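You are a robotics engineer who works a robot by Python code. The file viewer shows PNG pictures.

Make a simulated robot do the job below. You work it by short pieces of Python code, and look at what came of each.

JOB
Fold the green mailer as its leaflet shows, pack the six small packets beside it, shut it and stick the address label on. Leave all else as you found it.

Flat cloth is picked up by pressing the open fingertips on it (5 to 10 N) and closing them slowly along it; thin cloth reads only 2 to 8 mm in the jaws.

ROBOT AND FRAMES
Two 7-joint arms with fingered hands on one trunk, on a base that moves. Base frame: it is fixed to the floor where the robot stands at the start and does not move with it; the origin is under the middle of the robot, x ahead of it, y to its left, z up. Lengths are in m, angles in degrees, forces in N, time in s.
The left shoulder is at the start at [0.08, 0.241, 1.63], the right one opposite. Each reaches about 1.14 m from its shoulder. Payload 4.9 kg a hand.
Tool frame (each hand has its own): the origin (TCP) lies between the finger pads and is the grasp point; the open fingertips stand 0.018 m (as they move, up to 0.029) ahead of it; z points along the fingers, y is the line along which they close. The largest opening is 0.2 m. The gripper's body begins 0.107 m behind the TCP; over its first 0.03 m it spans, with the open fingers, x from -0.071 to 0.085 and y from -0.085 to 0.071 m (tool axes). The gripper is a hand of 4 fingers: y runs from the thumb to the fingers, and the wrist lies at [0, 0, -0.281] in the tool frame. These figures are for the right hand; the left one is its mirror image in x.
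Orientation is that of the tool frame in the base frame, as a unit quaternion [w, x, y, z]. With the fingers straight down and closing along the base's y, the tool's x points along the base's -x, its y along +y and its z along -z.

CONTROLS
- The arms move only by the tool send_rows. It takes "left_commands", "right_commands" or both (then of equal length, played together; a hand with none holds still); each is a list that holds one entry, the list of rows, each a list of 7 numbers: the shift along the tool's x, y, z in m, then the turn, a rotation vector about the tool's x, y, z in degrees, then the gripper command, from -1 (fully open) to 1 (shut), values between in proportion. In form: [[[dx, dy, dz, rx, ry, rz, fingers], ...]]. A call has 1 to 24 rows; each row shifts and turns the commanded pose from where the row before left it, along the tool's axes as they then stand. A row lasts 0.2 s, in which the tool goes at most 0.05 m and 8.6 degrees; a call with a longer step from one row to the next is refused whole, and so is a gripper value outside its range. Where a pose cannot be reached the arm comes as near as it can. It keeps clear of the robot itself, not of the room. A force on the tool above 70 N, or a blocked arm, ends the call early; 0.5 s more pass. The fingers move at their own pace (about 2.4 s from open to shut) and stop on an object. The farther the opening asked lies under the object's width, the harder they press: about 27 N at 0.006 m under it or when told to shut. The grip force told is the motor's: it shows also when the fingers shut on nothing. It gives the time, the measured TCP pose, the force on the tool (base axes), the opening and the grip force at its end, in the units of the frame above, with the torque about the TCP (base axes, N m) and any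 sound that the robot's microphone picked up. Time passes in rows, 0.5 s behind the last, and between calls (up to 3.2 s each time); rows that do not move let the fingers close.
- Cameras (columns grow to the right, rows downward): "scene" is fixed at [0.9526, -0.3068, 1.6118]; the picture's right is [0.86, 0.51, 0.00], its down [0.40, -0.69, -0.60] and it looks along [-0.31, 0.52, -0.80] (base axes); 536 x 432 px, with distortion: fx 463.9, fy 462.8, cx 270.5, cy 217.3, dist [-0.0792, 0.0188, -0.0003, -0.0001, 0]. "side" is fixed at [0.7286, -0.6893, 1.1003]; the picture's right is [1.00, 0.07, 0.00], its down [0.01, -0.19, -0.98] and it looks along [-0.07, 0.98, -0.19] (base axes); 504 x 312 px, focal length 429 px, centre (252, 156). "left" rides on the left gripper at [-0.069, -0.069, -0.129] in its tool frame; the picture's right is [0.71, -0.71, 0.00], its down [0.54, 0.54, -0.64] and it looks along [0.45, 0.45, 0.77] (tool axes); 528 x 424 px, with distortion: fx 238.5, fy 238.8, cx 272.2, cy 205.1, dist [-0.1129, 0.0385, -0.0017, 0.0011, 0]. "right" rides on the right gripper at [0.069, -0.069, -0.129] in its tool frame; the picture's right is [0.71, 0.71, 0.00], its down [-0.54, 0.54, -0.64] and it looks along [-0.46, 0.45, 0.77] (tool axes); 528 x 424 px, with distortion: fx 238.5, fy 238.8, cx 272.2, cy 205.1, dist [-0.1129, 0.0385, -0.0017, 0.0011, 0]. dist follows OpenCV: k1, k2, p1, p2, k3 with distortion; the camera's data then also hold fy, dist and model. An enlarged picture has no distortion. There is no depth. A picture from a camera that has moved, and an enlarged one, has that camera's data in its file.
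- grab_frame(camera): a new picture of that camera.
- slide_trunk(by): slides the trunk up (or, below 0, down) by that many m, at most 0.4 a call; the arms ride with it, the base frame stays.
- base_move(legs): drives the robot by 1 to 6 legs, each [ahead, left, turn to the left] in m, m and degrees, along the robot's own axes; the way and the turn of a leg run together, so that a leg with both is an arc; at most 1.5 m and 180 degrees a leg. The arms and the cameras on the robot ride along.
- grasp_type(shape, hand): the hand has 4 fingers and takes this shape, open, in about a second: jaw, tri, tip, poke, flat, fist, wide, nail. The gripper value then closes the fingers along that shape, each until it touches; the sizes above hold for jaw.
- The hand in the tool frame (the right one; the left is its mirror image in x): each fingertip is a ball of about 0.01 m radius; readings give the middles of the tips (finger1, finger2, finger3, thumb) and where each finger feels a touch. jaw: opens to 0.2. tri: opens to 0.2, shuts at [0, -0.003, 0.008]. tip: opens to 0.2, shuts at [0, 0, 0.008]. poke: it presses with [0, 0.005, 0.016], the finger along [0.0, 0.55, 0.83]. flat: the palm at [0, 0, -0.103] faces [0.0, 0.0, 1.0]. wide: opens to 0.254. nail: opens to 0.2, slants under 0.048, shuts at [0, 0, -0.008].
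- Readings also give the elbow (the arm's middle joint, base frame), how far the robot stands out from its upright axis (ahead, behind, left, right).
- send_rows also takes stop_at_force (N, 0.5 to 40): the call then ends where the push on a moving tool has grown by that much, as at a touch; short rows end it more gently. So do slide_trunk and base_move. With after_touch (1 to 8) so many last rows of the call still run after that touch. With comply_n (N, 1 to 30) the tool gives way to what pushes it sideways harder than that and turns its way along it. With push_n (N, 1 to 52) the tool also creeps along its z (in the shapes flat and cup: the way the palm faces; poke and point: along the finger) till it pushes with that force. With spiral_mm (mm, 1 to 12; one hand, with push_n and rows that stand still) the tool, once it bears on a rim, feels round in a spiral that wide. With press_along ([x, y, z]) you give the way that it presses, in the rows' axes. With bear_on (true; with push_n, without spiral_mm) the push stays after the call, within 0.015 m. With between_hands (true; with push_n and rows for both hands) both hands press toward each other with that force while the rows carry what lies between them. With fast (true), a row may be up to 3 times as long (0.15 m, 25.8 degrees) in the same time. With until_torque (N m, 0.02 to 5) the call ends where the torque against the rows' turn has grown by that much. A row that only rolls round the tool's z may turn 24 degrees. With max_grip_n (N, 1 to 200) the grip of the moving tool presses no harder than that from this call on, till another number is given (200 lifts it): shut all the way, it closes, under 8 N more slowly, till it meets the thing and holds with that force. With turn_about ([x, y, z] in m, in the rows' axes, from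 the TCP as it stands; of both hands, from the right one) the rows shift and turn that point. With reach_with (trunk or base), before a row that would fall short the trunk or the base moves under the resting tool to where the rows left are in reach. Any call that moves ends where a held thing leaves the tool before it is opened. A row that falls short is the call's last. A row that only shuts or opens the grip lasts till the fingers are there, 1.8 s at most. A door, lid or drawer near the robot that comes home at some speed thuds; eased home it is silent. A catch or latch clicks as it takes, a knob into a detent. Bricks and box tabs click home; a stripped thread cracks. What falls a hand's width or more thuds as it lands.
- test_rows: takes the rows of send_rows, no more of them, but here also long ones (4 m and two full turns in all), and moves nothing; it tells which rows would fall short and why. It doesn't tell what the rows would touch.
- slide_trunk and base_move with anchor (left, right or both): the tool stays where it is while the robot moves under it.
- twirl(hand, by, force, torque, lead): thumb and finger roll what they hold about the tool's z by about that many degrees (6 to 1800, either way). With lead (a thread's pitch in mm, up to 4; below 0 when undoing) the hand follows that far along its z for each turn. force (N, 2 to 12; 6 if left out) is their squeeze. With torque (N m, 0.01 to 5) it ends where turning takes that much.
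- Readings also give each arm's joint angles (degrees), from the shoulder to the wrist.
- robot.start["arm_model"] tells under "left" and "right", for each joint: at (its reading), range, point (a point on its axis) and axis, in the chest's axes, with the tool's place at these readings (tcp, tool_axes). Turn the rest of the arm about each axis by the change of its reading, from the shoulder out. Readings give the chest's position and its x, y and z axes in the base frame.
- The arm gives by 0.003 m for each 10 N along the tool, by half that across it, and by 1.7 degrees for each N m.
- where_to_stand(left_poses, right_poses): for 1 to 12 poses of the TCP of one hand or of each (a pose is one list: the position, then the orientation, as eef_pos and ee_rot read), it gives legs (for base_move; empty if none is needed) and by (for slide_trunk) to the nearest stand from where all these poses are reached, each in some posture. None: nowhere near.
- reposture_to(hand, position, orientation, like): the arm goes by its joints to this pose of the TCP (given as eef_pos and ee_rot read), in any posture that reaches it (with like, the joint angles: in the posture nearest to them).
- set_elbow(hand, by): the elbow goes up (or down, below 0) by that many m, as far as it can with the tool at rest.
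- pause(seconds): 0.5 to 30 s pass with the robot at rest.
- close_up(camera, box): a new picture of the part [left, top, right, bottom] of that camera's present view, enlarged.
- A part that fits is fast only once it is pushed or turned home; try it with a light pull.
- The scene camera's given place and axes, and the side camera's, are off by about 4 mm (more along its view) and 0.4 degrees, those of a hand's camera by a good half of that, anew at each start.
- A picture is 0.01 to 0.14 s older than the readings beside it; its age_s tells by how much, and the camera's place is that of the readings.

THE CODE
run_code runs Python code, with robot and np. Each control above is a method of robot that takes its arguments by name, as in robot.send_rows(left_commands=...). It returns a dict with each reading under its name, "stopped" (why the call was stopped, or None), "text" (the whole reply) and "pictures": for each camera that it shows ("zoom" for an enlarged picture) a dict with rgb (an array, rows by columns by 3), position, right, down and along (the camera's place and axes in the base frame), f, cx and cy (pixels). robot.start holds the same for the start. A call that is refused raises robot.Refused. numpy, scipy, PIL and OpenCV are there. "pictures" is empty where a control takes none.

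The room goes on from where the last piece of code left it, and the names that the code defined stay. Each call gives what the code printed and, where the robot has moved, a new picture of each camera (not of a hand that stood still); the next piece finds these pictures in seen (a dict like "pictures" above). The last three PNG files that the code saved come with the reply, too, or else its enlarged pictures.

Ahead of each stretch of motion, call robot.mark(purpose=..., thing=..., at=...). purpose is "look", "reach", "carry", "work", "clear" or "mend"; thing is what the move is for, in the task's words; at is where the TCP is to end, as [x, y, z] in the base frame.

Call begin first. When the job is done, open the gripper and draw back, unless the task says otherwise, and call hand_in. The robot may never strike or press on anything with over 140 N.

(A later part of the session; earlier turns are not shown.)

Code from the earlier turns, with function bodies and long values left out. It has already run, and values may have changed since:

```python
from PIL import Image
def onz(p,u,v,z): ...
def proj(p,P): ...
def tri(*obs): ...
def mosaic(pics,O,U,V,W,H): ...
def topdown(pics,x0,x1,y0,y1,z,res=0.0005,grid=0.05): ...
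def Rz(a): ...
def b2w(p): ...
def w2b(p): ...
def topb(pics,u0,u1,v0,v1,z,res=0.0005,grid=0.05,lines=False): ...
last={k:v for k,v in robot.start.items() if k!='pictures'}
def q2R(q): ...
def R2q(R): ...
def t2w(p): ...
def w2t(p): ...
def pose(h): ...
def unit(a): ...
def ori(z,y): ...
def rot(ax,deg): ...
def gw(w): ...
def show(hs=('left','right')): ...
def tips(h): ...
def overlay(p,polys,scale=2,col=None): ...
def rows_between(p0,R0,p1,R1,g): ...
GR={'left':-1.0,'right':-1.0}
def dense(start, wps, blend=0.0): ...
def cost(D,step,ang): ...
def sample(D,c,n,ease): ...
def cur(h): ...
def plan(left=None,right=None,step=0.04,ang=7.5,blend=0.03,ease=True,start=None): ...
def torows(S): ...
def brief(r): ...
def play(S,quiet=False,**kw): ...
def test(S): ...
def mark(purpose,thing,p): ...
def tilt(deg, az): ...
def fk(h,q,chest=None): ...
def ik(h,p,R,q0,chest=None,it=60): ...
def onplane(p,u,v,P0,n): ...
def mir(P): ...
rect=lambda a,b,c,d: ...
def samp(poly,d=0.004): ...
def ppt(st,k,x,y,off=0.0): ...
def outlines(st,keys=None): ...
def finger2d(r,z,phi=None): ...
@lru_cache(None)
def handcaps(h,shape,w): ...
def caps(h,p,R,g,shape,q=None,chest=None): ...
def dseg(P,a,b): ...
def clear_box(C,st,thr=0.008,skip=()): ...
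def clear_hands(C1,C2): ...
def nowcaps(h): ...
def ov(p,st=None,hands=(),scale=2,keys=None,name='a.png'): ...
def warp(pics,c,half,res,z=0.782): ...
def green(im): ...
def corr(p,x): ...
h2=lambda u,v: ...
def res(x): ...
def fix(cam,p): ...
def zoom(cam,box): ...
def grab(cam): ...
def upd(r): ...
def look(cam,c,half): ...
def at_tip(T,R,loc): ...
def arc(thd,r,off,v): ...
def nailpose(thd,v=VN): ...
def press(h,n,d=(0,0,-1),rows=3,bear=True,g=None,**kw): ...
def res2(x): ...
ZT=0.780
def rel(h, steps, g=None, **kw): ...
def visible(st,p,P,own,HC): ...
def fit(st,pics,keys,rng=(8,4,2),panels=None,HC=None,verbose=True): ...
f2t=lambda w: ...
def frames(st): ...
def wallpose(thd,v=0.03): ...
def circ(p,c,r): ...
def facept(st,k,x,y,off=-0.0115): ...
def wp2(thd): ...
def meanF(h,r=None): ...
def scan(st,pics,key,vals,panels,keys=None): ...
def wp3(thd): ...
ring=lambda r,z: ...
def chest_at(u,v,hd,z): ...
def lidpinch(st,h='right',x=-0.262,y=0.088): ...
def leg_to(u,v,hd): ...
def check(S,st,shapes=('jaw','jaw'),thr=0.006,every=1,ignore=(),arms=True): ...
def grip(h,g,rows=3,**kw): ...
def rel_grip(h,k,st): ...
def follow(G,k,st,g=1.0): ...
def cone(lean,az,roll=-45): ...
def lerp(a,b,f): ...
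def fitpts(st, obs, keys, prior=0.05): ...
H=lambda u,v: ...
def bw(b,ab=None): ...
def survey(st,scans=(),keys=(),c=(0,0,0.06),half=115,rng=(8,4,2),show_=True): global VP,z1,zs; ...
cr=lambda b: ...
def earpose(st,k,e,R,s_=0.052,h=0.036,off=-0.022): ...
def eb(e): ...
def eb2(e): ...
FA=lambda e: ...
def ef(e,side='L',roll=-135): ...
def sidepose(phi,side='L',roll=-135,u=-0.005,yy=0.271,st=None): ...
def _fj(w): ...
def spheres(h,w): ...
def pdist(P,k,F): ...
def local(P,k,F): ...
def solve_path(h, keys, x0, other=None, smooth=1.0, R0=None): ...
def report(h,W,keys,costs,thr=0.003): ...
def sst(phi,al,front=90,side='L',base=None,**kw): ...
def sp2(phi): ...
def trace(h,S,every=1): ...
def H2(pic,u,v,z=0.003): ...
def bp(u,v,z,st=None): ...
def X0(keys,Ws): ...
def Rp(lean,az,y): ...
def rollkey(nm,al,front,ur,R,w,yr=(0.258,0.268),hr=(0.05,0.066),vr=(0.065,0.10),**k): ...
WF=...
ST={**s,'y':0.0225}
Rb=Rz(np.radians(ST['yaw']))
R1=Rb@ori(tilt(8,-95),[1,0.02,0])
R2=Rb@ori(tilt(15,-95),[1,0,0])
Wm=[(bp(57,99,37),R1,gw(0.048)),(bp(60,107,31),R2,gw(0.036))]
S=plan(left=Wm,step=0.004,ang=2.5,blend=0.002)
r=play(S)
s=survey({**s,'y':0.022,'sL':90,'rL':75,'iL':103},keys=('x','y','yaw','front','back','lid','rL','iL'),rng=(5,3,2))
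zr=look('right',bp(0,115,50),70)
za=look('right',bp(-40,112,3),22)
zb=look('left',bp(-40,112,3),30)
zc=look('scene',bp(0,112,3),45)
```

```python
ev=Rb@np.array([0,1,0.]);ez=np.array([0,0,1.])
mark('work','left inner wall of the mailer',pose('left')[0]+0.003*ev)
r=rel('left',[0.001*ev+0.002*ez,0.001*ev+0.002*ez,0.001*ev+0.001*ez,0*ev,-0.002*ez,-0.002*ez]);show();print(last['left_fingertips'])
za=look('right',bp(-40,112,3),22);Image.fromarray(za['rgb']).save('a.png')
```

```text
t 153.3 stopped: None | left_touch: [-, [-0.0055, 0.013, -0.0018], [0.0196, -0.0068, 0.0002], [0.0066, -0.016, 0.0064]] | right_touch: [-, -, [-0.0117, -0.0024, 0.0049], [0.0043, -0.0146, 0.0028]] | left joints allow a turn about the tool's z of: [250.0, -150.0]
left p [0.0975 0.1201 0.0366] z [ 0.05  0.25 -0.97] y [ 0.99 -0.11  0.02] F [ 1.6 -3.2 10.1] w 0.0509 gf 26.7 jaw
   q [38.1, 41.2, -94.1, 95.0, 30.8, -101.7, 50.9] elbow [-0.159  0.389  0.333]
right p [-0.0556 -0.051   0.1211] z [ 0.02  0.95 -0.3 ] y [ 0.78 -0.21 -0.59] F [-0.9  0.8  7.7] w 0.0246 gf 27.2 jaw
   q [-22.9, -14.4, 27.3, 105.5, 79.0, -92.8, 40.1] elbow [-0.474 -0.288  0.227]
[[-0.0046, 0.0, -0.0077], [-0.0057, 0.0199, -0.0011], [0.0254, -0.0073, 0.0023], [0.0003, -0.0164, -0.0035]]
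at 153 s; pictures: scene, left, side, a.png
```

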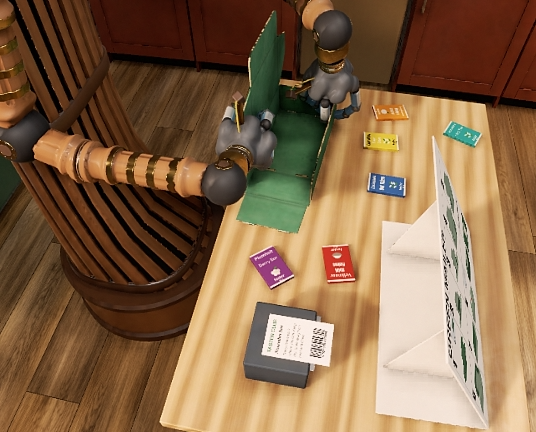

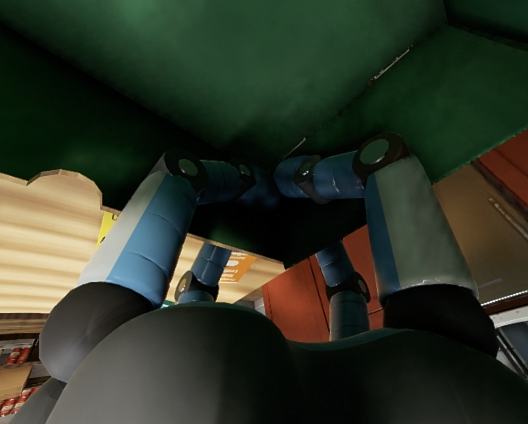

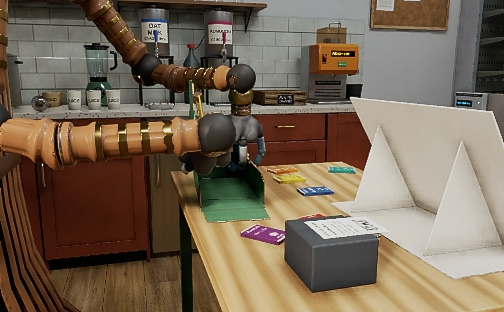

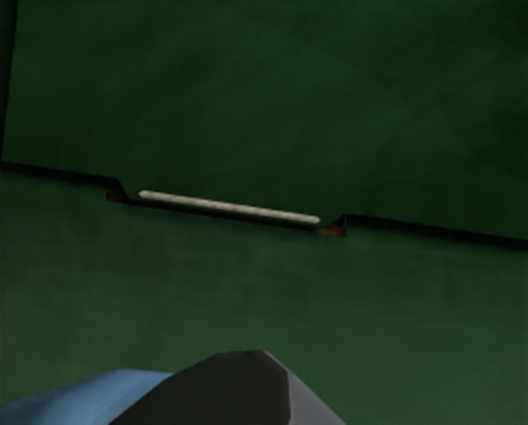

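```python
mark('work','left inner wall of the mailer',pose('left')[0]-0.004*ez)
r=rel('left',[-0.002*ez,-0.002*ez,-0.002*ez,0*ez]);show();print(last['left_fingertips']);print([l for l in r['text'].split('\n') if 'sound' in l or 'click' in l])
za=look('right',bp(-40,116,3),22);Image.fromarray(za['rgb']).save('a.png')
zb=look('right',bp(-50,118,78),30);Image.fromarray(np.clip(zb['rgb']*1.6,0,255).astype(np.uint8)).save('b.png')
```

```text
t 154.6 stopped: None | left_touch: [[-0.0581, 0.0103, -0.0551], [-0.0025, 0.0116, -0.0019], [0.0179, -0.0058, -0.001], [0.0048, -0.0142, 0.0039]] | right_touch: [-, -, [-0.012, -0.0022, 0.004], [0.0043, -0.0147, 0.0025]] | left joints allow a turn about the tool's z of: [250.0, -150.0]
left p [0.0993 0.1225 0.0316] z [ 0.05  0.25 -0.97] y [ 0.99 -0.12  0.02] F [ 3.  -0.5 17. ] w 0.0506 gf 26.6 jaw
   q [38.0, 41.1, -94.2, 94.4, 30.5, -101.2, 50.5] elbow [-0.158  0.387  0.334]
right p [-0.0556 -0.051   0.121 ] z [ 0.02  0.95 -0.3 ] y [ 0.78 -0.21 -0.59] F [-0.8  1.   9.2] w 0.0247 gf 26.9 jaw
   q [-22.8, -14.3, 27.4, 105.4, 79.0, -92.8, 40.1] elbow [-0.474 -0.288  0.227]
[[-0.0046, 0.0, -0.0077], [-0.003, 0.019, -0.0017], [0.0252, -0.0061, 0.0009], [0.0, -0.0156, -0.0036]]
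[]
at 155 s; pictures: scene, left, side, a.png, b.png
```

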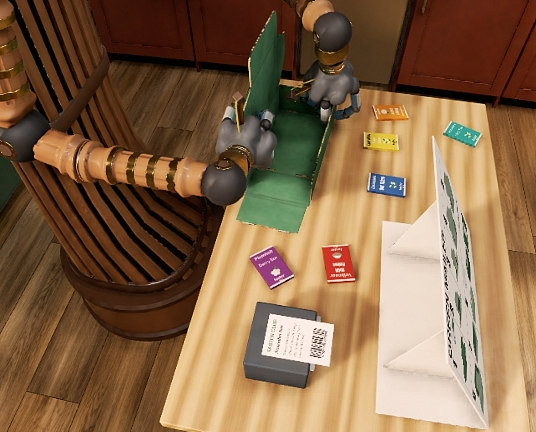

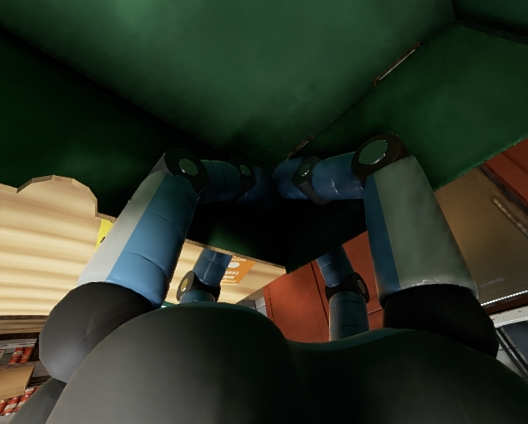

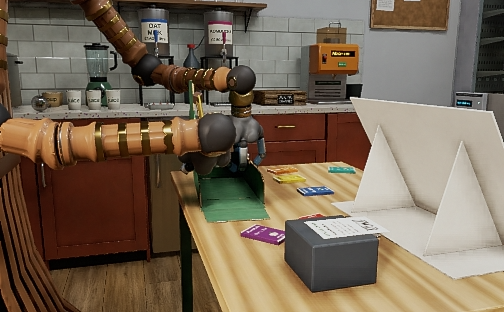

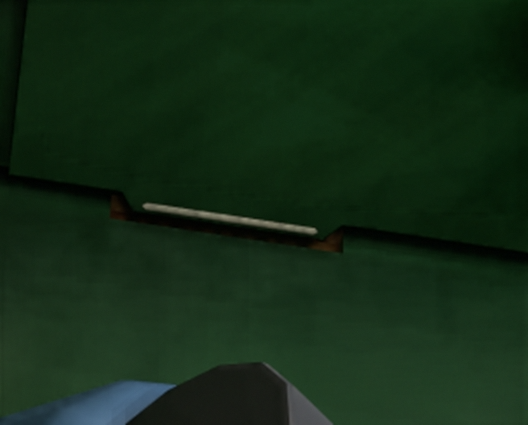

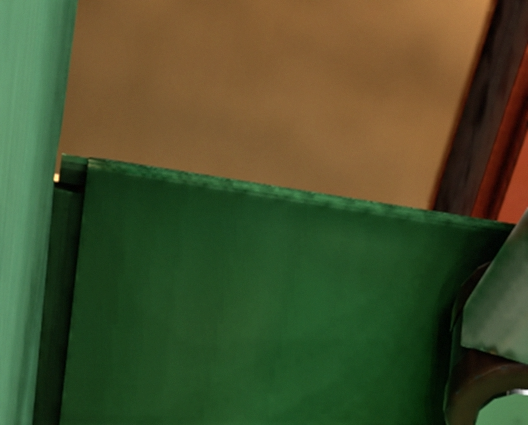

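```python
mark('clear','left inner wall of the mailer',pose('left')[0]+0.004*ez)
p,R=pose('left')
rows=[[*map(float,R.T@d),0,0,0,g] for d,g in[(0.0015*ez,gw(0.05)),(0.0015*ez,gw(0.056)),(0.001*ez,gw(0.062)),(0*ez,gw(0.066)),(0*ez,gw(0.066))]]
r=upd(robot.send_rows(left_commands=[rows]));GR['left']=gw(0.066);brief(r);show();print(last['left_fingertips'])
za=look('right',bp(-40,116,3),22);Image.fromarray(za['rgb']).save('b.png')
s=survey({**s,'x':s['x']-0.002,'y':0.027,'yaw':-5},keys=('x','y','yaw','front','back','lid'),rng=(6,3,2))
print(local(tips('left'),'base',frames(s)))
```

```text
t 156.5 stopped: None | left_mean force: [0.21, -2.18, 2.88] | left_touch: [[-0.0664, 0.012, -0.0618], [-0.0019, 0.0117, -0.0009], [0.0201, 0.0023, 0.0012], [0.0059, -0.029, 0.0107]] | right_mean force: [-0.69, 0.72, 6.98] | right_touch: [-, -, [-0.0121, -0.0019, 0.0042], [0.0036, -0.0152, 0.0032]] | left joints allow a turn about the tool's z of: [250.0, -150.0]
left p [0.0985 0.1223 0.0297] z [ 0.04  0.25 -0.97] y [ 0.99 -0.11  0.02] F [1.7 0.5 0. ] w 0.0584 gf 10.6 jaw
   q [38.2, 40.9, -94.4, 94.3, 30.6, -101.2, 50.4] elbow [-0.159  0.39   0.333]
right p [-0.0551 -0.0506  0.121 ] z [ 0.02  0.95 -0.3 ] y [ 0.78 -0.21 -0.59] F [-0.4  0.4  6.8] w 0.0247 gf 26.8 jaw
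   q [-22.9, -14.4, 27.4, 105.5, 79.0, -92.8, 40.2] elbow [-0.476 -0.288  0.227]
[[-0.024, 0.0006, -0.0002], [0.0004, 0.0187, -0.0009], [0.0272, 0.002, 0.0024], [-0.0002, -0.0292, 0.0023]]
{'x': 25.6, 'y': 30.6, 'yaw': -4.0, 'front': 91.2, 'back': 87.2, 'lid': 1.1} n 1038 med 0.61
[[0.066  0.0732 0.0238]
 [0.085  0.0958 0.031 ]
 [0.0695 0.1233 0.0343]
 [0.0372 0.0982 0.027 ]]
at 156 s; pictures: scene, left, side, b.png, a.png
```

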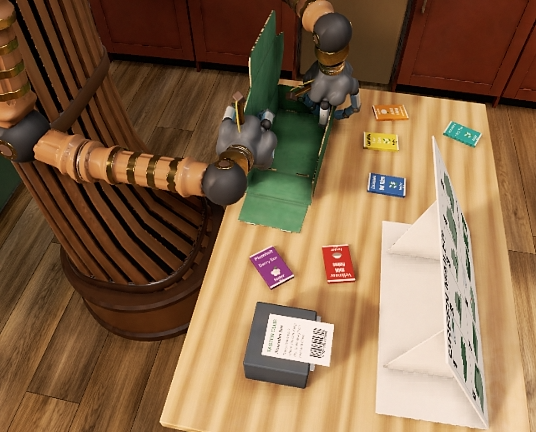

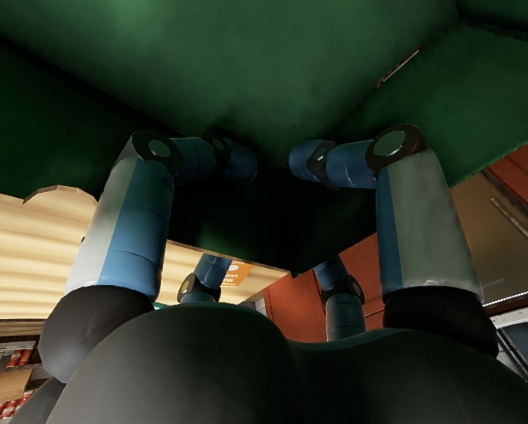

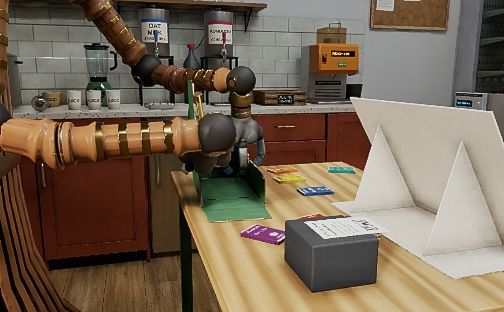

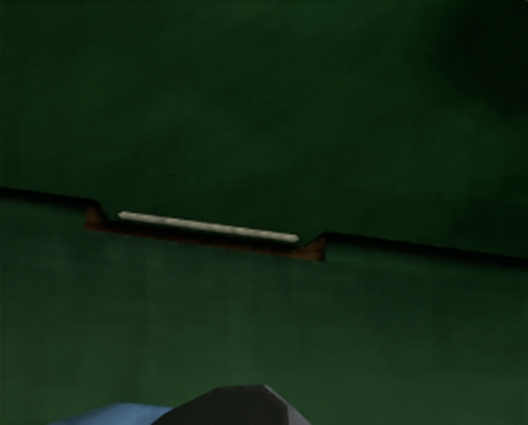

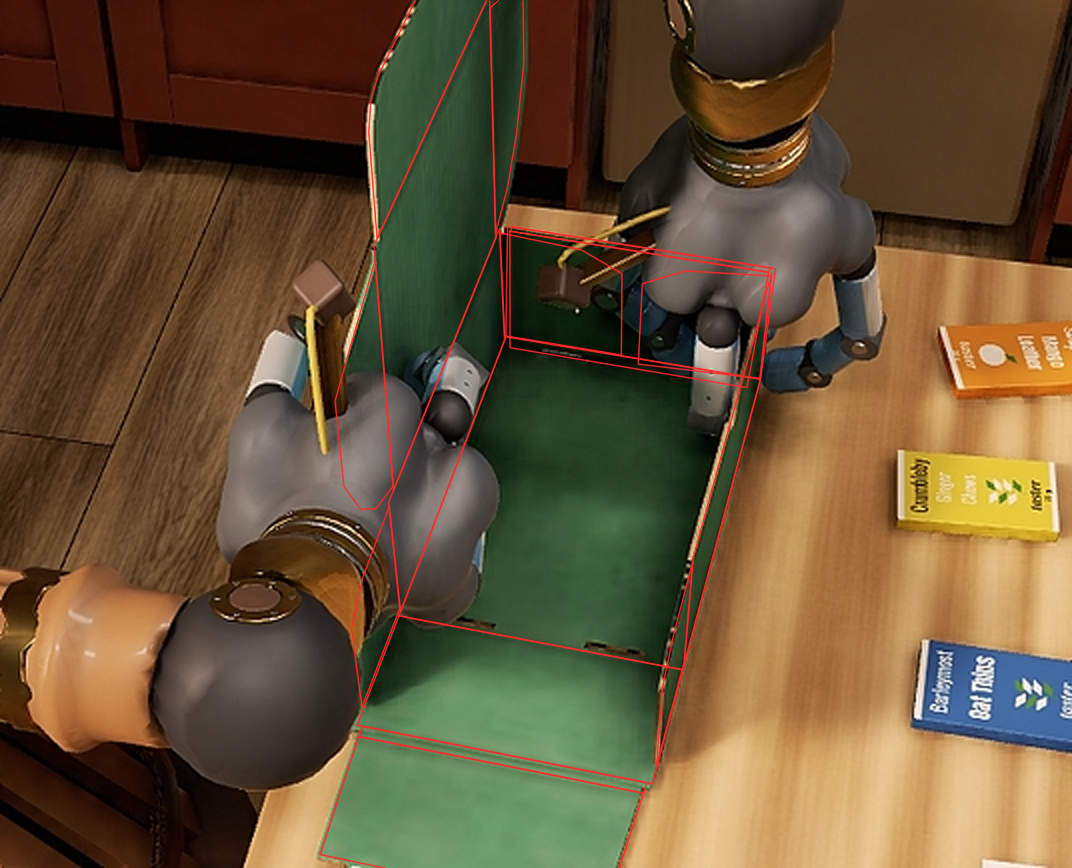

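```python
ST={**s,'y':0.028}
za=look('right',bp(-40,112,3),22);zb=look('left',bp(-40,112,3),30)
def big(z,gain,name): Image.fromarray(np.clip(z['rgb']*gain,0,255).astype(np.uint8)).resize((1056,int(1056*z['rgb'].shape[0]/z['rgb'].shape[1])),Image.BICUBIC).save(name)
big(za,2.5,'a.png');big(zb,2.5,'b.png')
for z in(za,zb): d=bp(-40,112,3)-w2t(z['position']);print(Rz(np.radians(ST['yaw'])).T@d,z['f']/np.linalg.norm(d)*2/1000)
```

```text
[ 0.0428  0.2923 -0.2483] 14.498946593434818
[-0.0311  0.1101 -0.133 ] 20.78622351708108
at 156 s; pictures: a.png, b.png
```

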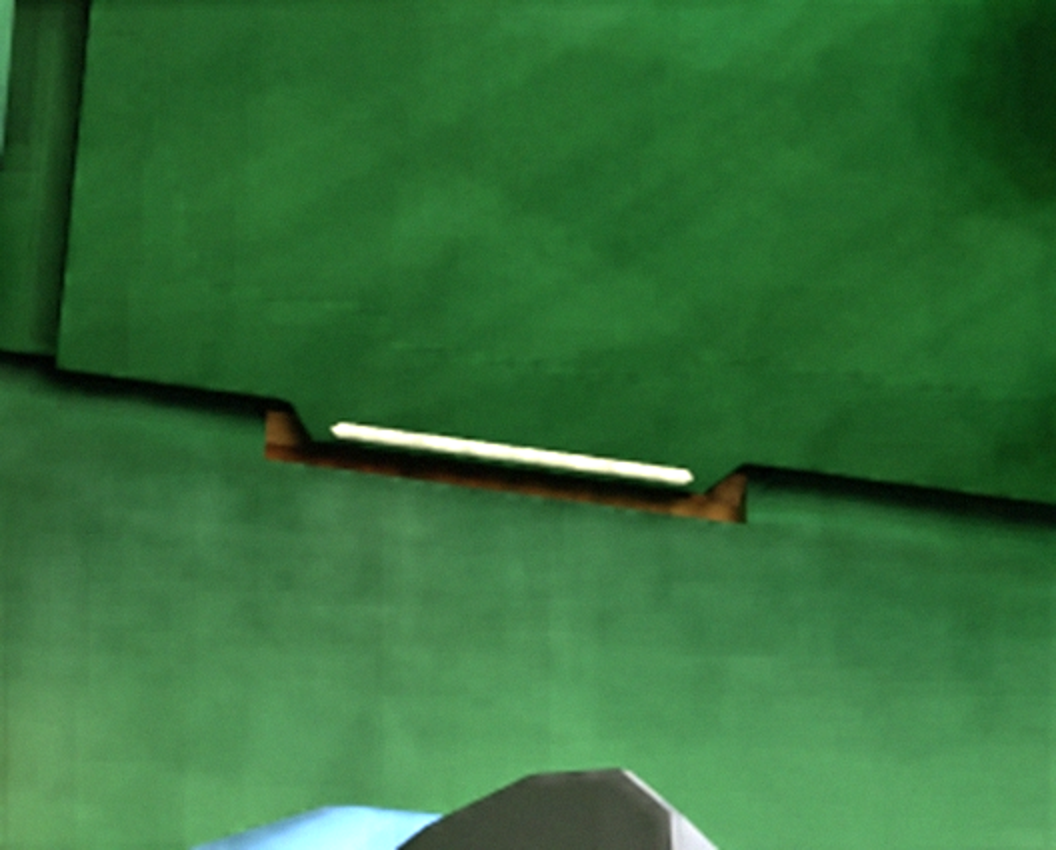

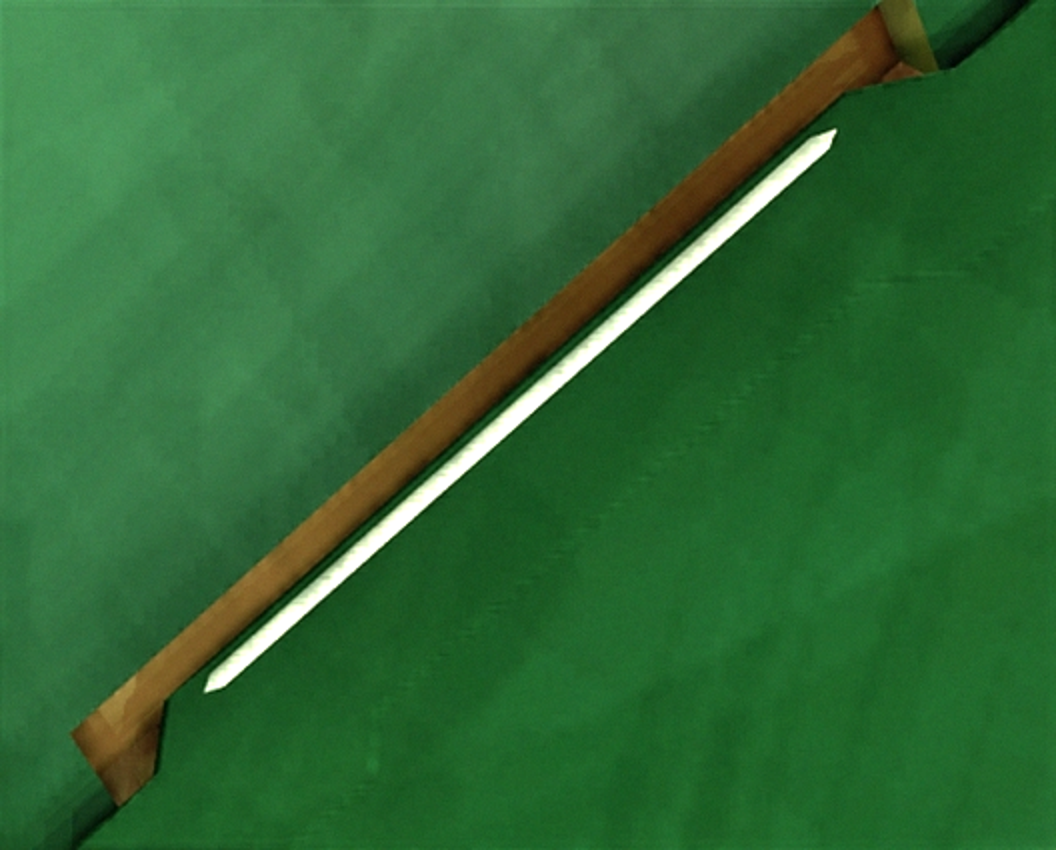

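```python
F=frames(ST)
def fl(z,pts): return np.array([local(w2t(onz(z,u/2,v/2,ZT+0.003)),'base',F) for u,v in pts])*1000
E=[]
for z,sl,tb,sh in((za,[(267,459),(745,522)],[(312,441),(700,493)],[(290,401),(745,464)]),(zb,[(72,733),(878,8)],[(168,698),(845,93)],[(157,772),(948,68)])):
    a,b,c=fl(z,sl),fl(z,tb),fl(z,sh);cam=local(w2t(z['position']),'base',F)*1000;k=(a[:,1].mean()-cam[1])/(cam[2]-3)
    print(a[:,:2].round(1).tolist(),b[:,:2].round(1).tolist(),c[:,:2].round(1).tolist(),'cot',k);E.append((k,b[:,1].mean()-a[:,1].mean(),c[:,1].mean()-a[:,1].mean()))
E=np.array(E);A=np.c_[np.ones(2),E[:,0]];print('tab dv,dz',np.linalg.solve(A,E[:,1]),'shoulder',np.linalg.solve(A,E[:,2]))
```

```text
[[-57.3, 106.2], [-25.7, 106.6]] [[-54.4, 108.5], [-28.7, 108.7]] [[-56.1, 112.0], [-25.7, 112.1]] cot 1.1549436827728055
[[-23.3, 108.0], [-54.1, 108.0]] [[-26.4, 109.9], [-52.4, 109.8]] [[-24.9, 112.3], [-55.3, 112.0]] cot 0.7978340982046308
tab dv,dz [0.9975 1.0623] shoulder [0.7777 4.2375]
at 156 s; pictures: none, as the robot has not moved
```

```python
ST={**s,'y':0.028};Rb=Rz(np.radians(ST['yaw']));kw=dict(back=88,lid=0);pl,Rl=pose('left')
def key2(nm,al,r1,yr,ur,R,w,near=None,**k):
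    T=[('f2','front',-1,(0.077+0.03,0.077+0.064),(0.07,0.102),-0.0005),('f3','sL',-1,(-0.03,0.064),(0.14,0.182),0.0)]
    if yr:T.append(('th','iL',-1,ur,yr,0.0))
    return dict(name=nm,st={**sst(90,al,front=90.5,**kw),'rL':r1,'iL':al-r1},touch=T,w=w,allow=[('f3','sL'),('f3','eFL'),('th','iL'),('th','rL'),('th','eFL'),('th','sL')],R=R,near=near or [],wr=1.5,margin=0.004,**k)
KP=[key2('P1',168,50,(0.242,0.248),(0.005,0.03),Rp(4,-60,[1,0,0]),0.056),
    key2('P2',152,40,(0.228,0.234),(0.0,0.025),Rp(16,65,[1,-0.05,-0.15]),0.06),
    key2('P3',136,33,(0.216,0.221),(0.0,0.025),Rp(32,65,[0.95,-0.1,-0.3]),0.06),
    key2('P4',120,30,(0.207,0.211),(0.005,0.025),Rp(46,62,[0.9,-0.1,-0.4]),0.06),
    key2('P5',118,34,None,None,Rp(52,62,[0.88,-0.12,-0.45]),0.058,near=[('th',bp(19,111,98),(600,3000,3000))]),
    key2('P6',150,85,None,None,Rp(50,62,[0.88,-0.12,-0.45]),0.058,near=[('th',bp(19,110,92.5),(600,3000,3000))])]
WP,cs=solve_path('left',KP,X0(KP,[(bp(55,95+3*i,45+8*i),k['R'],gw(k['w'])) for i,k in enumerate(KP)]),other=nowcaps('right'),smooth=0.5);report('left',WP,KP,cs,thr=0.005)
S=plan(left=WP[:5],step=0.005,ang=4.5,blend=0.002);trace('left',S);test(S)
```

```text
P1 c0.1 lean 8 az -71 w 0.053 ik 0.000 q6 -102 q7 50 tips [[15, 92, 44], [52, 57, 38], [88, 94, 41], [50, 130, 47]] {'f2e:front': 1, 'f2t:front': -1, 'f3e:eFL': 4, 'f3t:eFL': 3, 'f3e:sL': 1, 'f3t:sL': 0, 'thm:iL': 3, 'thd:iL': 1, 'the:iL': -1, 'tht:iL': 0}
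P2 c0.2 lean 14 az 43 w 0.059 ik 0.000 q6 -99 q7 40 tips [[10, 90, 65], [51, 52, 65], [88, 92, 52], [46, 129, 52]] {'f2e:front': 1, 'f2t:front': 0, 'f3e:eFL': 4, 'f3t:eFL': 3, 'f3e:sL': 1, 'f3t:sL': 0, 'f2t:iL': 4, 'thm:iL': 4, 'thd:iL': 1, 'the:iL': -1, 'tht:iL': 0}
P3 c0.2 lean 31 az 52 w 0.060 ik 0.000 q6 -99 q7 32 tips [[12, 94, 82], [54, 57, 86], [88, 93, 58], [45, 130, 54]] {'f2e:front': 1, 'f2t:front': 0, 'f3e:eFL': 5, 'f3t:eFL': 3, 'f3e:sL': 2, 'f3t:sL': 0, 'thd:rL': 3, 'f2t:iL': 4, 'thd:iL': 2, 'the:iL': -1, 'tht:iL': 0}
P4 c0.1 lean 45 az 55 w 0.058 ik 0.000 q6 -100 q7 22 tips [[16, 103, 93], [58, 68, 101], [87, 95, 63], [45, 130, 55]] {'f2e:front': 1, 'f2t:front': -1, 'f3e:eFL': 5, 'f3t:eFL': 3, 'f3e:sL': 2, 'f3t:sL': 0, 'thd:rL': 4, 'the:rL': 0, 'tht:rL': 2, 'thd:iL': 4, 'the:iL': 0, 'tht:iL': 0}
P5 c0.2 lean 57 az 57 w 0.057 ik 0.000 q6 -102 q7 13 tips [[19, 111, 98], [62, 79, 109], [87, 97, 65], [45, 130, 54]] {'f2e:front': 1, 'f2t:front': -1, 'f3e:eFL': 5, 'f3t:eFL': 3, 'f3e:sL': 2, 'f3t:sL': 0, 'the:rL': 1, 'tht:rL': 1, 'the:iL': 1, 'tht:iL': 1}
P6 c0.3 lean 61 az 61 w 0.059 ik 0.000 q6 -101 q7 16 tips [[19, 110, 92], [66, 82, 102], [88, 102, 54], [40, 130, 45]] {'f2e:front': 1, 'f2t:front': 0, 'f3e:eFL': 5, 'f3t:eFL': 3, 'f3e:sL': 2, 'f3t:sL': 0, 'the:sL': 2, 'tht:sL': 3, 'the:rL': 1, 'tht:rL': 0, 'f2t:iL': 4, 'the:iL': 1, 'tht:iL': 0}
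0 [[23, 103, 21], [65, 60, 11], [109, 99, 23], [68, 143, 33]] phi_th 155 r 25 w 0.066
1 [[23, 102, 23], [64, 59, 14], [107, 99, 24], [66, 142, 34]] phi_th 151 r 27 w 0.065
2 [[21, 100, 28], [61, 59, 19], [103, 98, 28], [63, 139, 37]] phi_th 146 r 32 w 0.062
3 [[19, 98, 32], [59, 58, 23], [100, 97, 31], [60, 137, 39]] phi_th 142 r 36 w 0.060
4 [[18, 96, 36], [57, 58, 28], [96, 96, 34], [57, 134, 42]] phi_th 139 r 41 w 0.058
5 [[16, 94, 40], [54, 57, 33], [92, 95, 37], [54, 132, 44]] phi_th 136 r 45 w 0.055
6 [[15, 92, 44], [52, 57, 38], [88, 94, 41], [51, 130, 47]] phi_th 134 r 50 w 0.053
7 [[14, 92, 49], [52, 56, 44], [88, 94, 43], [50, 130, 48]] phi_th 131 r 54 w 0.054
8 [[12, 91, 54], [51, 54, 50], [88, 93, 46], [49, 130, 49]] phi_th 129 r 59 w 0.056
9 [[11, 90, 59], [51, 53, 57], [88, 93, 48], [48, 130, 50]] phi_th 126 r 64 w 0.057
10 [[10, 90, 64], [51, 52, 63], [88, 92, 51], [47, 130, 51]] phi_th 124 r 68 w 0.059
11 [[10, 90, 68], [51, 52, 69], [88, 92, 53], [46, 130, 52]] phi_th 122 r 72 w 0.059
12 [[10, 91, 72], [52, 54, 74], [88, 92, 54], [46, 130, 52]] phi_th 119 r 76 w 0.059
13 [[11, 93, 77], [53, 55, 80], [88, 92, 56], [46, 130, 53]] phi_th 117 r 79 w 0.059
14 [[12, 94, 81], [54, 57, 85], [88, 93, 58], [45, 130, 54]] phi_th 115 r 83 w 0.060
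15 [[13, 96, 85], [55, 60, 90], [88, 93, 59], [45, 130, 54]] phi_th 113 r 86 w 0.059
16 [[14, 98, 88], [56, 63, 94], [88, 94, 61], [45, 130, 54]] phi_th 110 r 89 w 0.059
17 [[15, 101, 91], [57, 66, 99], [87, 94, 62], [45, 130, 55]] phi_th 108 r 91 w 0.058
18 [[16, 104, 94], [58, 69, 102], [87, 95, 63], [45, 130, 55]] phi_th 106 r 93 w 0.058
19 [[17, 107, 95], [60, 73, 105], [87, 96, 64], [45, 130, 54]] phi_th 104 r 95 w 0.058
20 [[18, 110, 97], [61, 77, 108], [87, 97, 65], [45, 130, 54]] phi_th 102 r 96 w 0.057
21 [[19, 111, 98], [62, 79, 109], [87, 97, 65], [45, 130, 54]] phi_th 101 r 97 w 0.057
every row is in reach
left fingertips at the last pose, as now bent (base frame): [[0.603, 0.591, 0.883], [0.612, 0.606, 0.858], [0.585, 0.617, 0.844], [0.568, 0.6, 0.877]]
at 156 s; pictures: scene, side
```

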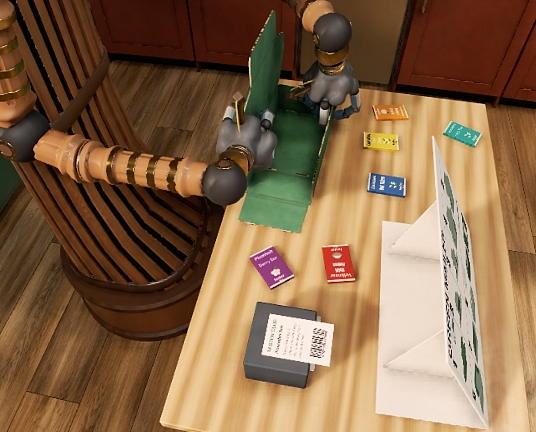

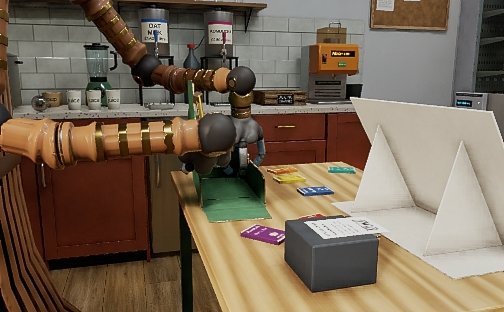

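```python
r=upd(robot.pause(seconds=0.5));brief(r);show(['left']);print(last['left_fingertips']);print(local(tips('left'),'base',frames(ST)))
za=look('right',bp(-40,112,3),22);big(za,2.5,'a.png')
```

```text
t 157.0 stopped: None | left_mean force: [0.81, -0.55, 1.15] | left_touch: [[-0.0683, 0.0118, -0.0608], -, [0.0208, 0.0004, 0.004], [0.0071, -0.0335, 0.0127]] | right_mean force: [-0.11, 0.03, 6.94] | right_touch: [-, -, [-0.0121, -0.002, 0.0036], [0.0039, -0.0152, 0.0036]]
left p [0.0968 0.1219 0.0294] z [ 0.05  0.25 -0.97] y [ 0.99 -0.12  0.02] F [-0.1 -0.6  0.7] w 0.0535 gf 2.6 jaw
   q [38.1, 41.0, -94.3, 94.4, 30.6, -101.3, 50.5] elbow [-0.157  0.387  0.329]
[[-0.0345, -0.0014, 0.0063], [0.0003, 0.0294, 0.0059], [0.0303, -0.0001, 0.0062], [0.0002, -0.0328, 0.006]]
[[0.0618 0.067  0.0145]
 [0.094  0.099  0.0243]
 [0.0658 0.1295 0.0311]
 [0.0319 0.1019 0.0231]]
at 157 s; pictures: scene, left, side, a.png
```

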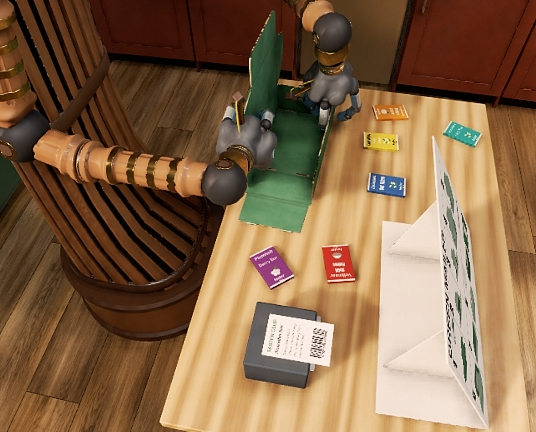

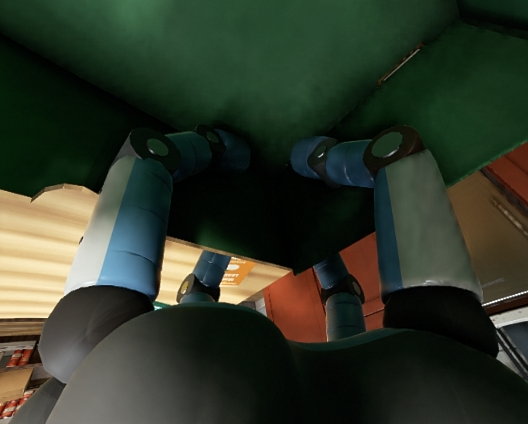

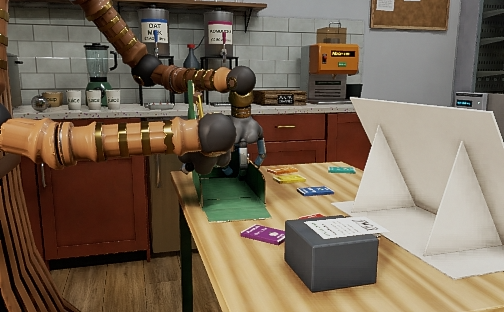

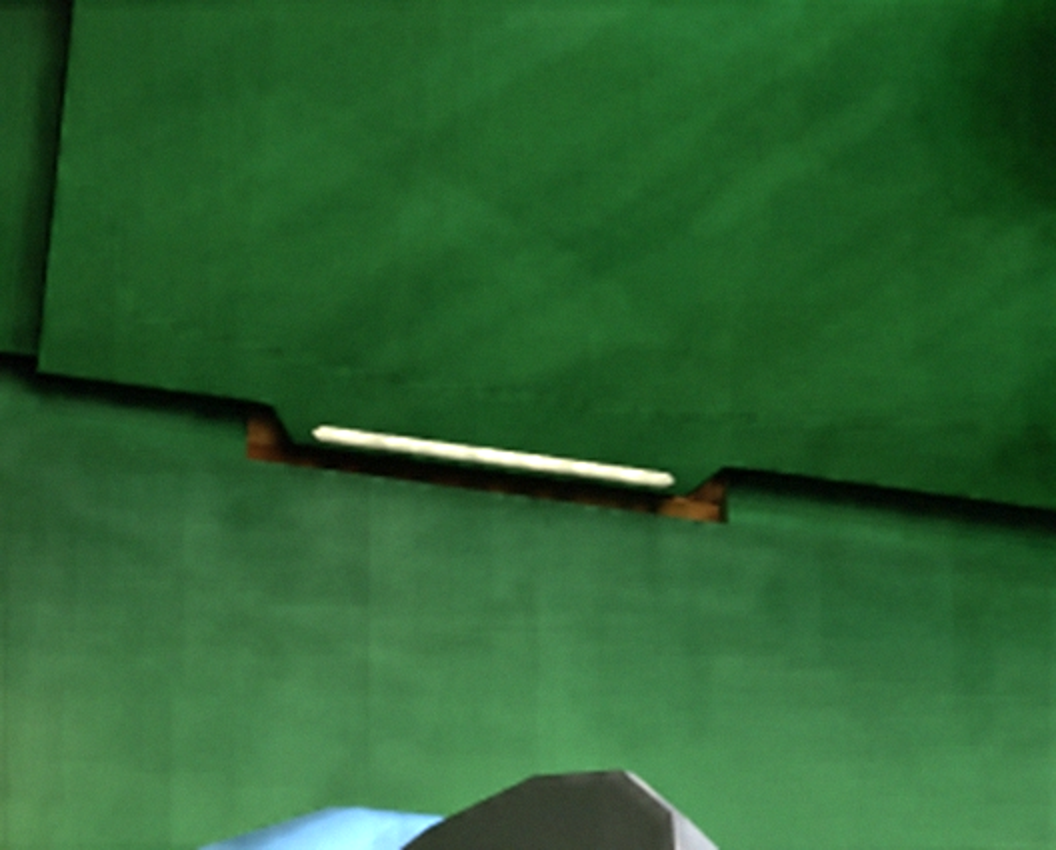

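```python
pl,Rl=pose('left')
def Rq(psi,lean,az): # hand turned psi about the vertical (0: index ahead), wrist leaning toward az; box frame
    z=tilt(lean,az);ax=np.cross([0,0,-1],z);T=rot(ax,lean) if lean else np.eye(3)
    return Rb@T@ori([0,0,-1],[np.cos(np.radians(psi)),np.sin(np.radians(psi)),0])
def key3(nm,R,w,th=None,f1=None,r1=59,al=179,wf1=(1500,3000,1500),wth=(1500,3000,1500),allow=(),**k):
    near=[]
    if th is not None:near.append(('th',bp(*th),wth))
    if f1 is not None:near.append(('f1',bp(*f1),wf1))
    return dict(name=nm,st={**sst(90,al,front=90,**kw),'rL':r1,'iL':al-r1},w=w,R=R,near=near,allow=[('th','iL'),('th','rL'),('th','eBL'),('th','eFL'),('th','sL'),('f1','iL'),('f1','eFL')]+list(allow),wr=2,margin=0.005,**k)
KQ=[key3('Q1',Rq(10,11,-90),0.074,th=(2,99.5,27),f1=(58,60,22),wf1=(500,30,100),allow=[('f1','front')]),
    key3('Q2',Rq(26,6,-90),0.08,th=(-18,99.5,31),f1=(52,78,30),wf1=(500,30,100),allow=[('f1','front')]),
    key3('Q3',Rq(42,4,-90),0.055,th=(-20,99.5,42),f1=(32,99,46),wf1=(1000,3000,600),wth=(1000,3000,600)),
    key3('Q4',Rq(47,14,-10),0.07,th=(-32,96,64),f1=(30,101,49)),
    key3('Q5',Rq(47,28,-10),0.10,th=(-44,96.5,97),f1=(29,101.5,51)),
    key3('Q6',Rq(40,30,0),0.11,th=(-46,111,100),f1=(29,102,52)),
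    key3('Q7',Rq(40,28,0),0.11,th=(-46,111,92.5),f1=(29,102,48),r1=88,al=180)]
WQ,cs=solve_path('left',KQ,X0(KQ,[(bp(30-6*i,115+4*i,30+7*i),k['R'],gw(k['w'])) for i,k in enumerate(KQ)]),other=nowcaps('right'),smooth=0.3);report('left',WQ,KQ,cs,thr=0.005)
S=plan(left=WQ[:3],step=0.006,ang=4.5,blend=0.002);trace('left',S);test(S)
```

```text
Q1 c0.1 lean 10 az -105 w 0.076 ik 0.000 q6 -101 q7 58 tips [[2, 99, 27], [58, 61, 22], [97, 116, 33], [41, 154, 38]] {'f1p:front': -1, 'f1m:front': 1, 'f1d:front': 4, 'the:eFL': 4, 'tht:eFL': 4, 'thd:eBL': 5, 'the:eBL': 4, 'thm:iL': 4, 'thd:iL': 1, 'the:iL': -1, 'tht:iL': 0}
Q2 c0.1 lean 6 az -110 w 0.084 ik 0.000 q6 -102 q7 68 tips [[-18, 100, 31], [52, 77, 31], [75, 146, 39], [5, 169, 39]] {'f1p:front': -1, 'f1m:front': 0, 'the:eBL': 4, 'tht:eBL': 4, 'thd:iL': 3, 'the:iL': 0, 'tht:iL': 0}
Q3 c0.2 lean 4 az -170 w 0.054 ik 0.000 q6 -102 q7 78 tips [[-20, 100, 42], [32, 99, 46], [32, 151, 47], [-20, 152, 43]] {'f1e:eFL': 5, 'f1t:eFL': 5, 'the:eBL': 4, 'tht:eBL': 4, 'f1e:iL': 1, 'f1t:iL': 1, 'the:iL': 0, 'tht:iL': 0}
Q4 c0.8 lean 15 az 28 w 0.070 ik 0.000 q6 -112 q7 79 tips [[-32, 96, 64], [30, 101, 49], [23, 164, 42], [-39, 159, 57]] {'f1m:front': 5, 'f1e:eFL': 2, 'f1t:eFL': 3, 'f1d:iL': 2, 'f1e:iL': -2, 'f1t:iL': -1, 'the:iL': 4, 'tht:iL': 4}
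Q5 c8.1 lean 30 az 14 w 0.100 ik 0.000 q6 -114 q7 86 tips [[-45, 96, 96], [28, 101, 54], [18, 185, 45], [-56, 180, 87]] {'f1p:front': 4, 'f1m:front': 0, 'f1d:eFL': 4, 'f1e:eFL': 2, 'f1t:eFL': 2, 'f1e:sL': 5, 'f1m:rL': 5, 'f1m:iL': 4, 'f1d:iL': 1, 'f1e:iL': -2, 'f1t:iL': -1}
Q6 c5.9 lean 31 az -14 w 0.105 ik 0.000 q6 -114 q7 82 tips [[-47, 111, 99], [28, 102, 54], [40, 189, 56], [-35, 199, 101]] {'f1p:front': 3, 'f1m:front': 1, 'f1e:eFL': 2, 'f1t:eFL': 2, 'f1e:sL': 5, 'f1t:sL': 5, 'tht:rL': 4, 'f1d:iL': 4, 'f1e:iL': -2, 'f1t:iL': -2, 'tht:iL': 4}
Q7 c7.1 lean 28 az -14 w 0.102 ik 0.000 q6 -112 q7 82 tips [[-47, 111, 91], [28, 102, 51], [40, 187, 53], [-36, 197, 93]] {'f1p:front': 2, 'f1m:front': 2, 'f1e:eFL': 2, 'f1t:eFL': 2, 'tht:eBL': 4, 'f1t:sL': 5, 'the:sL': 3, 'tht:sL': 1, 'the:rL': 1, 'tht:rL': -1, 'f1d:iL': 3, 'f1e:iL': -2, 'f1t:iL': -2, 'the:iL': 1, 'tht:iL': -1}
0 [[22, 103, 21], [63, 59, 11], [108, 99, 22], [67, 142, 33]] phi_th 156 r 25 w 0.066
1 [[19, 102, 22], [62, 59, 12], [106, 101, 24], [63, 144, 34]] phi_th 154 r 26 w 0.068
2 [[12, 102, 24], [60, 60, 16], [103, 106, 27], [55, 148, 35]] phi_th 151 r 28 w 0.071
3 [[6, 100, 26], [59, 60, 19], [100, 112, 31], [47, 152, 37]] phi_th 149 r 30 w 0.074
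4 [[1, 100, 27], [58, 62, 22], [96, 117, 34], [39, 155, 38]] phi_th 147 r 32 w 0.077
5 [[-4, 100, 28], [56, 65, 24], [91, 124, 35], [31, 159, 39]] phi_th 146 r 32 w 0.079
6 [[-9, 100, 29], [55, 68, 26], [86, 131, 36], [23, 162, 39]] phi_th 144 r 33 w 0.080
7 [[-13, 100, 30], [54, 72, 28], [81, 138, 37], [15, 165, 39]] phi_th 143 r 34 w 0.082
8 [[-17, 100, 31], [52, 76, 30], [76, 144, 39], [7, 168, 39]] phi_th 142 r 35 w 0.084
9 [[-18, 99, 33], [49, 81, 33], [67, 148, 40], [0, 166, 40]] phi_th 140 r 37 w 0.079
10 [[-19, 98, 35], [45, 86, 37], [57, 150, 42], [-6, 162, 40]] phi_th 137 r 39 w 0.072
11 [[-19, 98, 38], [40, 91, 41], [47, 151, 44], [-12, 158, 41]] phi_th 134 r 41 w 0.065
12 [[-20, 99, 41], [35, 96, 44], [37, 151, 46], [-17, 154, 42]] phi_th 131 r 44 w 0.057
13 [[-20, 100, 42], [32, 99, 46], [32, 151, 47], [-20, 152, 43]] phi_th 129 r 45 w 0.054
every row is in reach
left fingertips at the last pose, as now bent (base frame): [[0.572, 0.588, 0.828], [0.558, 0.631, 0.829], [0.518, 0.621, 0.826], [0.527, 0.578, 0.825]]
at 157 s; pictures: scene, side
```

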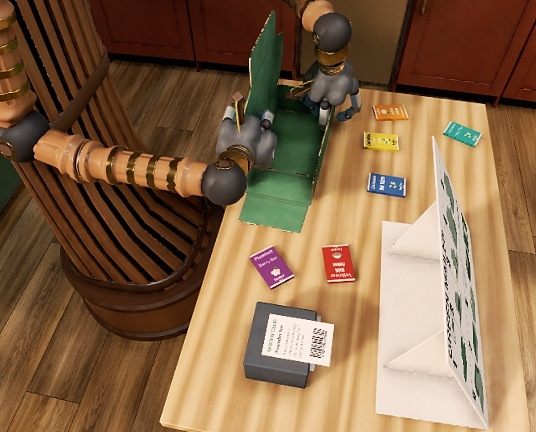

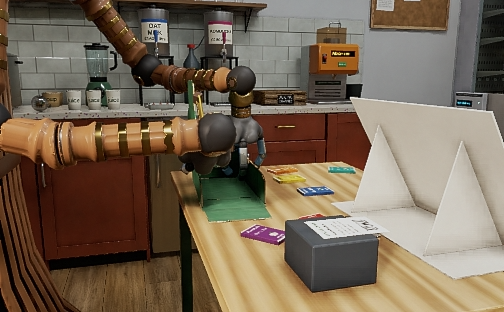

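```python
KQ[1]=key3('Q2',Rq(27,6,-90),0.088,th=(-25,99.5,31),f1=(51,77,30),wf1=(500,30,100),allow=[('f1','front')])
KQ[2]=key3('Q3',Rq(44,5,-60),0.055,th=(-28,99,44),f1=(23,100,48),wf1=(1000,3000,600),wth=(1000,3000,600))
WQ3,cs=solve_path('left',KQ[:3],X0(KQ[:3],WQ[:3]),other=nowcaps('right'),smooth=0.3);report('left',WQ3,KQ[:3],cs,thr=0.004)
S=plan(left=WQ3,step=0.006,ang=4,blend=0.002);test(S)
mark('work','left inner wall of the mailer',WQ3[-1][0])
play(S);show();print(last['left_fingertips'])
s=survey(s,keys=('x','y','yaw','front','back','lid','rL','iL'),rng=(8,4,2))
print(local(tips('left'),'base',frames(s)))
za=look('right',bp(-40,112,3),30);big(za,2.0,'b.png')
```

```text
Q1 c0.1 lean 10 az -105 w 0.076 ik 0.000 q6 -101 q7 58 tips [[2, 99, 27], [58, 61, 22], [97, 116, 33], [41, 154, 38]] {'f1p:front': -1, 'f1m:front': 1, 'f1d:front': 4, 'the:eFL': 4, 'the:eBL': 4, 'thm:iL': 4, 'thd:iL': 1, 'the:iL': -1, 'tht:iL': 0}
Q2 c0.1 lean 8 az -106 w 0.092 ik 0.000 q6 -104 q7 70 tips [[-25, 99, 31], [51, 77, 30], [73, 152, 41], [-3, 175, 42]] {'f1p:front': 0, 'f1m:front': 1, 'the:eBL': 4, 'thd:iL': 4, 'the:iL': 0, 'tht:iL': 0}
Q3 c0.3 lean 6 az -134 w 0.052 ik 0.000 q6 -105 q7 82 tips [[-28, 99, 44], [23, 100, 48], [22, 151, 52], [-29, 150, 48]] {'f1e:eFL': 4, 'f1t:eFL': 4, 'f1e:iL': 0, 'f1t:iL': 0, 'the:iL': 1, 'tht:iL': 1}
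every row is in reach
left fingertips at the last pose, as now bent (base frame): [[0.564, 0.586, 0.83], [0.548, 0.629, 0.834], [0.508, 0.618, 0.831], [0.519, 0.574, 0.827]]
t 160.5 stopped: None | left_touch: [[-0.0347, 0.0052, 0.016], -, -, -] | right_touch: [-, -, [-0.0115, -0.002, 0.004], [0.0041, -0.0161, 0.003]] | left joints allow a turn about the tool's z of: [320.0, -170.0]
left p [0.0304 0.1523 0.057 ] z [ 0.08  0.07 -0.99] y [0.73 0.67 0.11] F [-0.4 -1.2 -0.5] w 0.0695 gf 5.4 jaw
   q [67.7, 24.5, -101.1, 112.4, 18.8, -105.2, 82.5] elbow [-0.307  0.391  0.261]
right p [-0.0555 -0.0509  0.1209] z [ 0.02  0.95 -0.3 ] y [ 0.78 -0.21 -0.59] F [-1.6  0.2  8.2] w 0.0249 gf 26.7 jaw
   q [-22.9, -14.3, 27.4, 105.4, 79.0, -92.9, 40.2] elbow [-0.476 -0.289  0.227]
[[-0.0381, -0.0008, 0.0073], [-0.0004, 0.034, 0.0062], [0.0338, 0.0004, 0.0056], [0.0006, -0.0465, 0.0072]]
{'x': 22.8, 'y': 35.7, 'yaw': -1.5, 'front': 87.9, 'back': 88.8, 'lid': -0.6, 'rL': 47.5, 'iL': 114.4} n 857 med 0.72
[[ 0.031   0.0894  0.0496]
 [ 0.0297  0.1405  0.0545]
 [-0.0182  0.1418  0.0515]
 [-0.0286  0.0857  0.0449]]
at 163 s; pictures: scene, left, side, a.png, b.png
```

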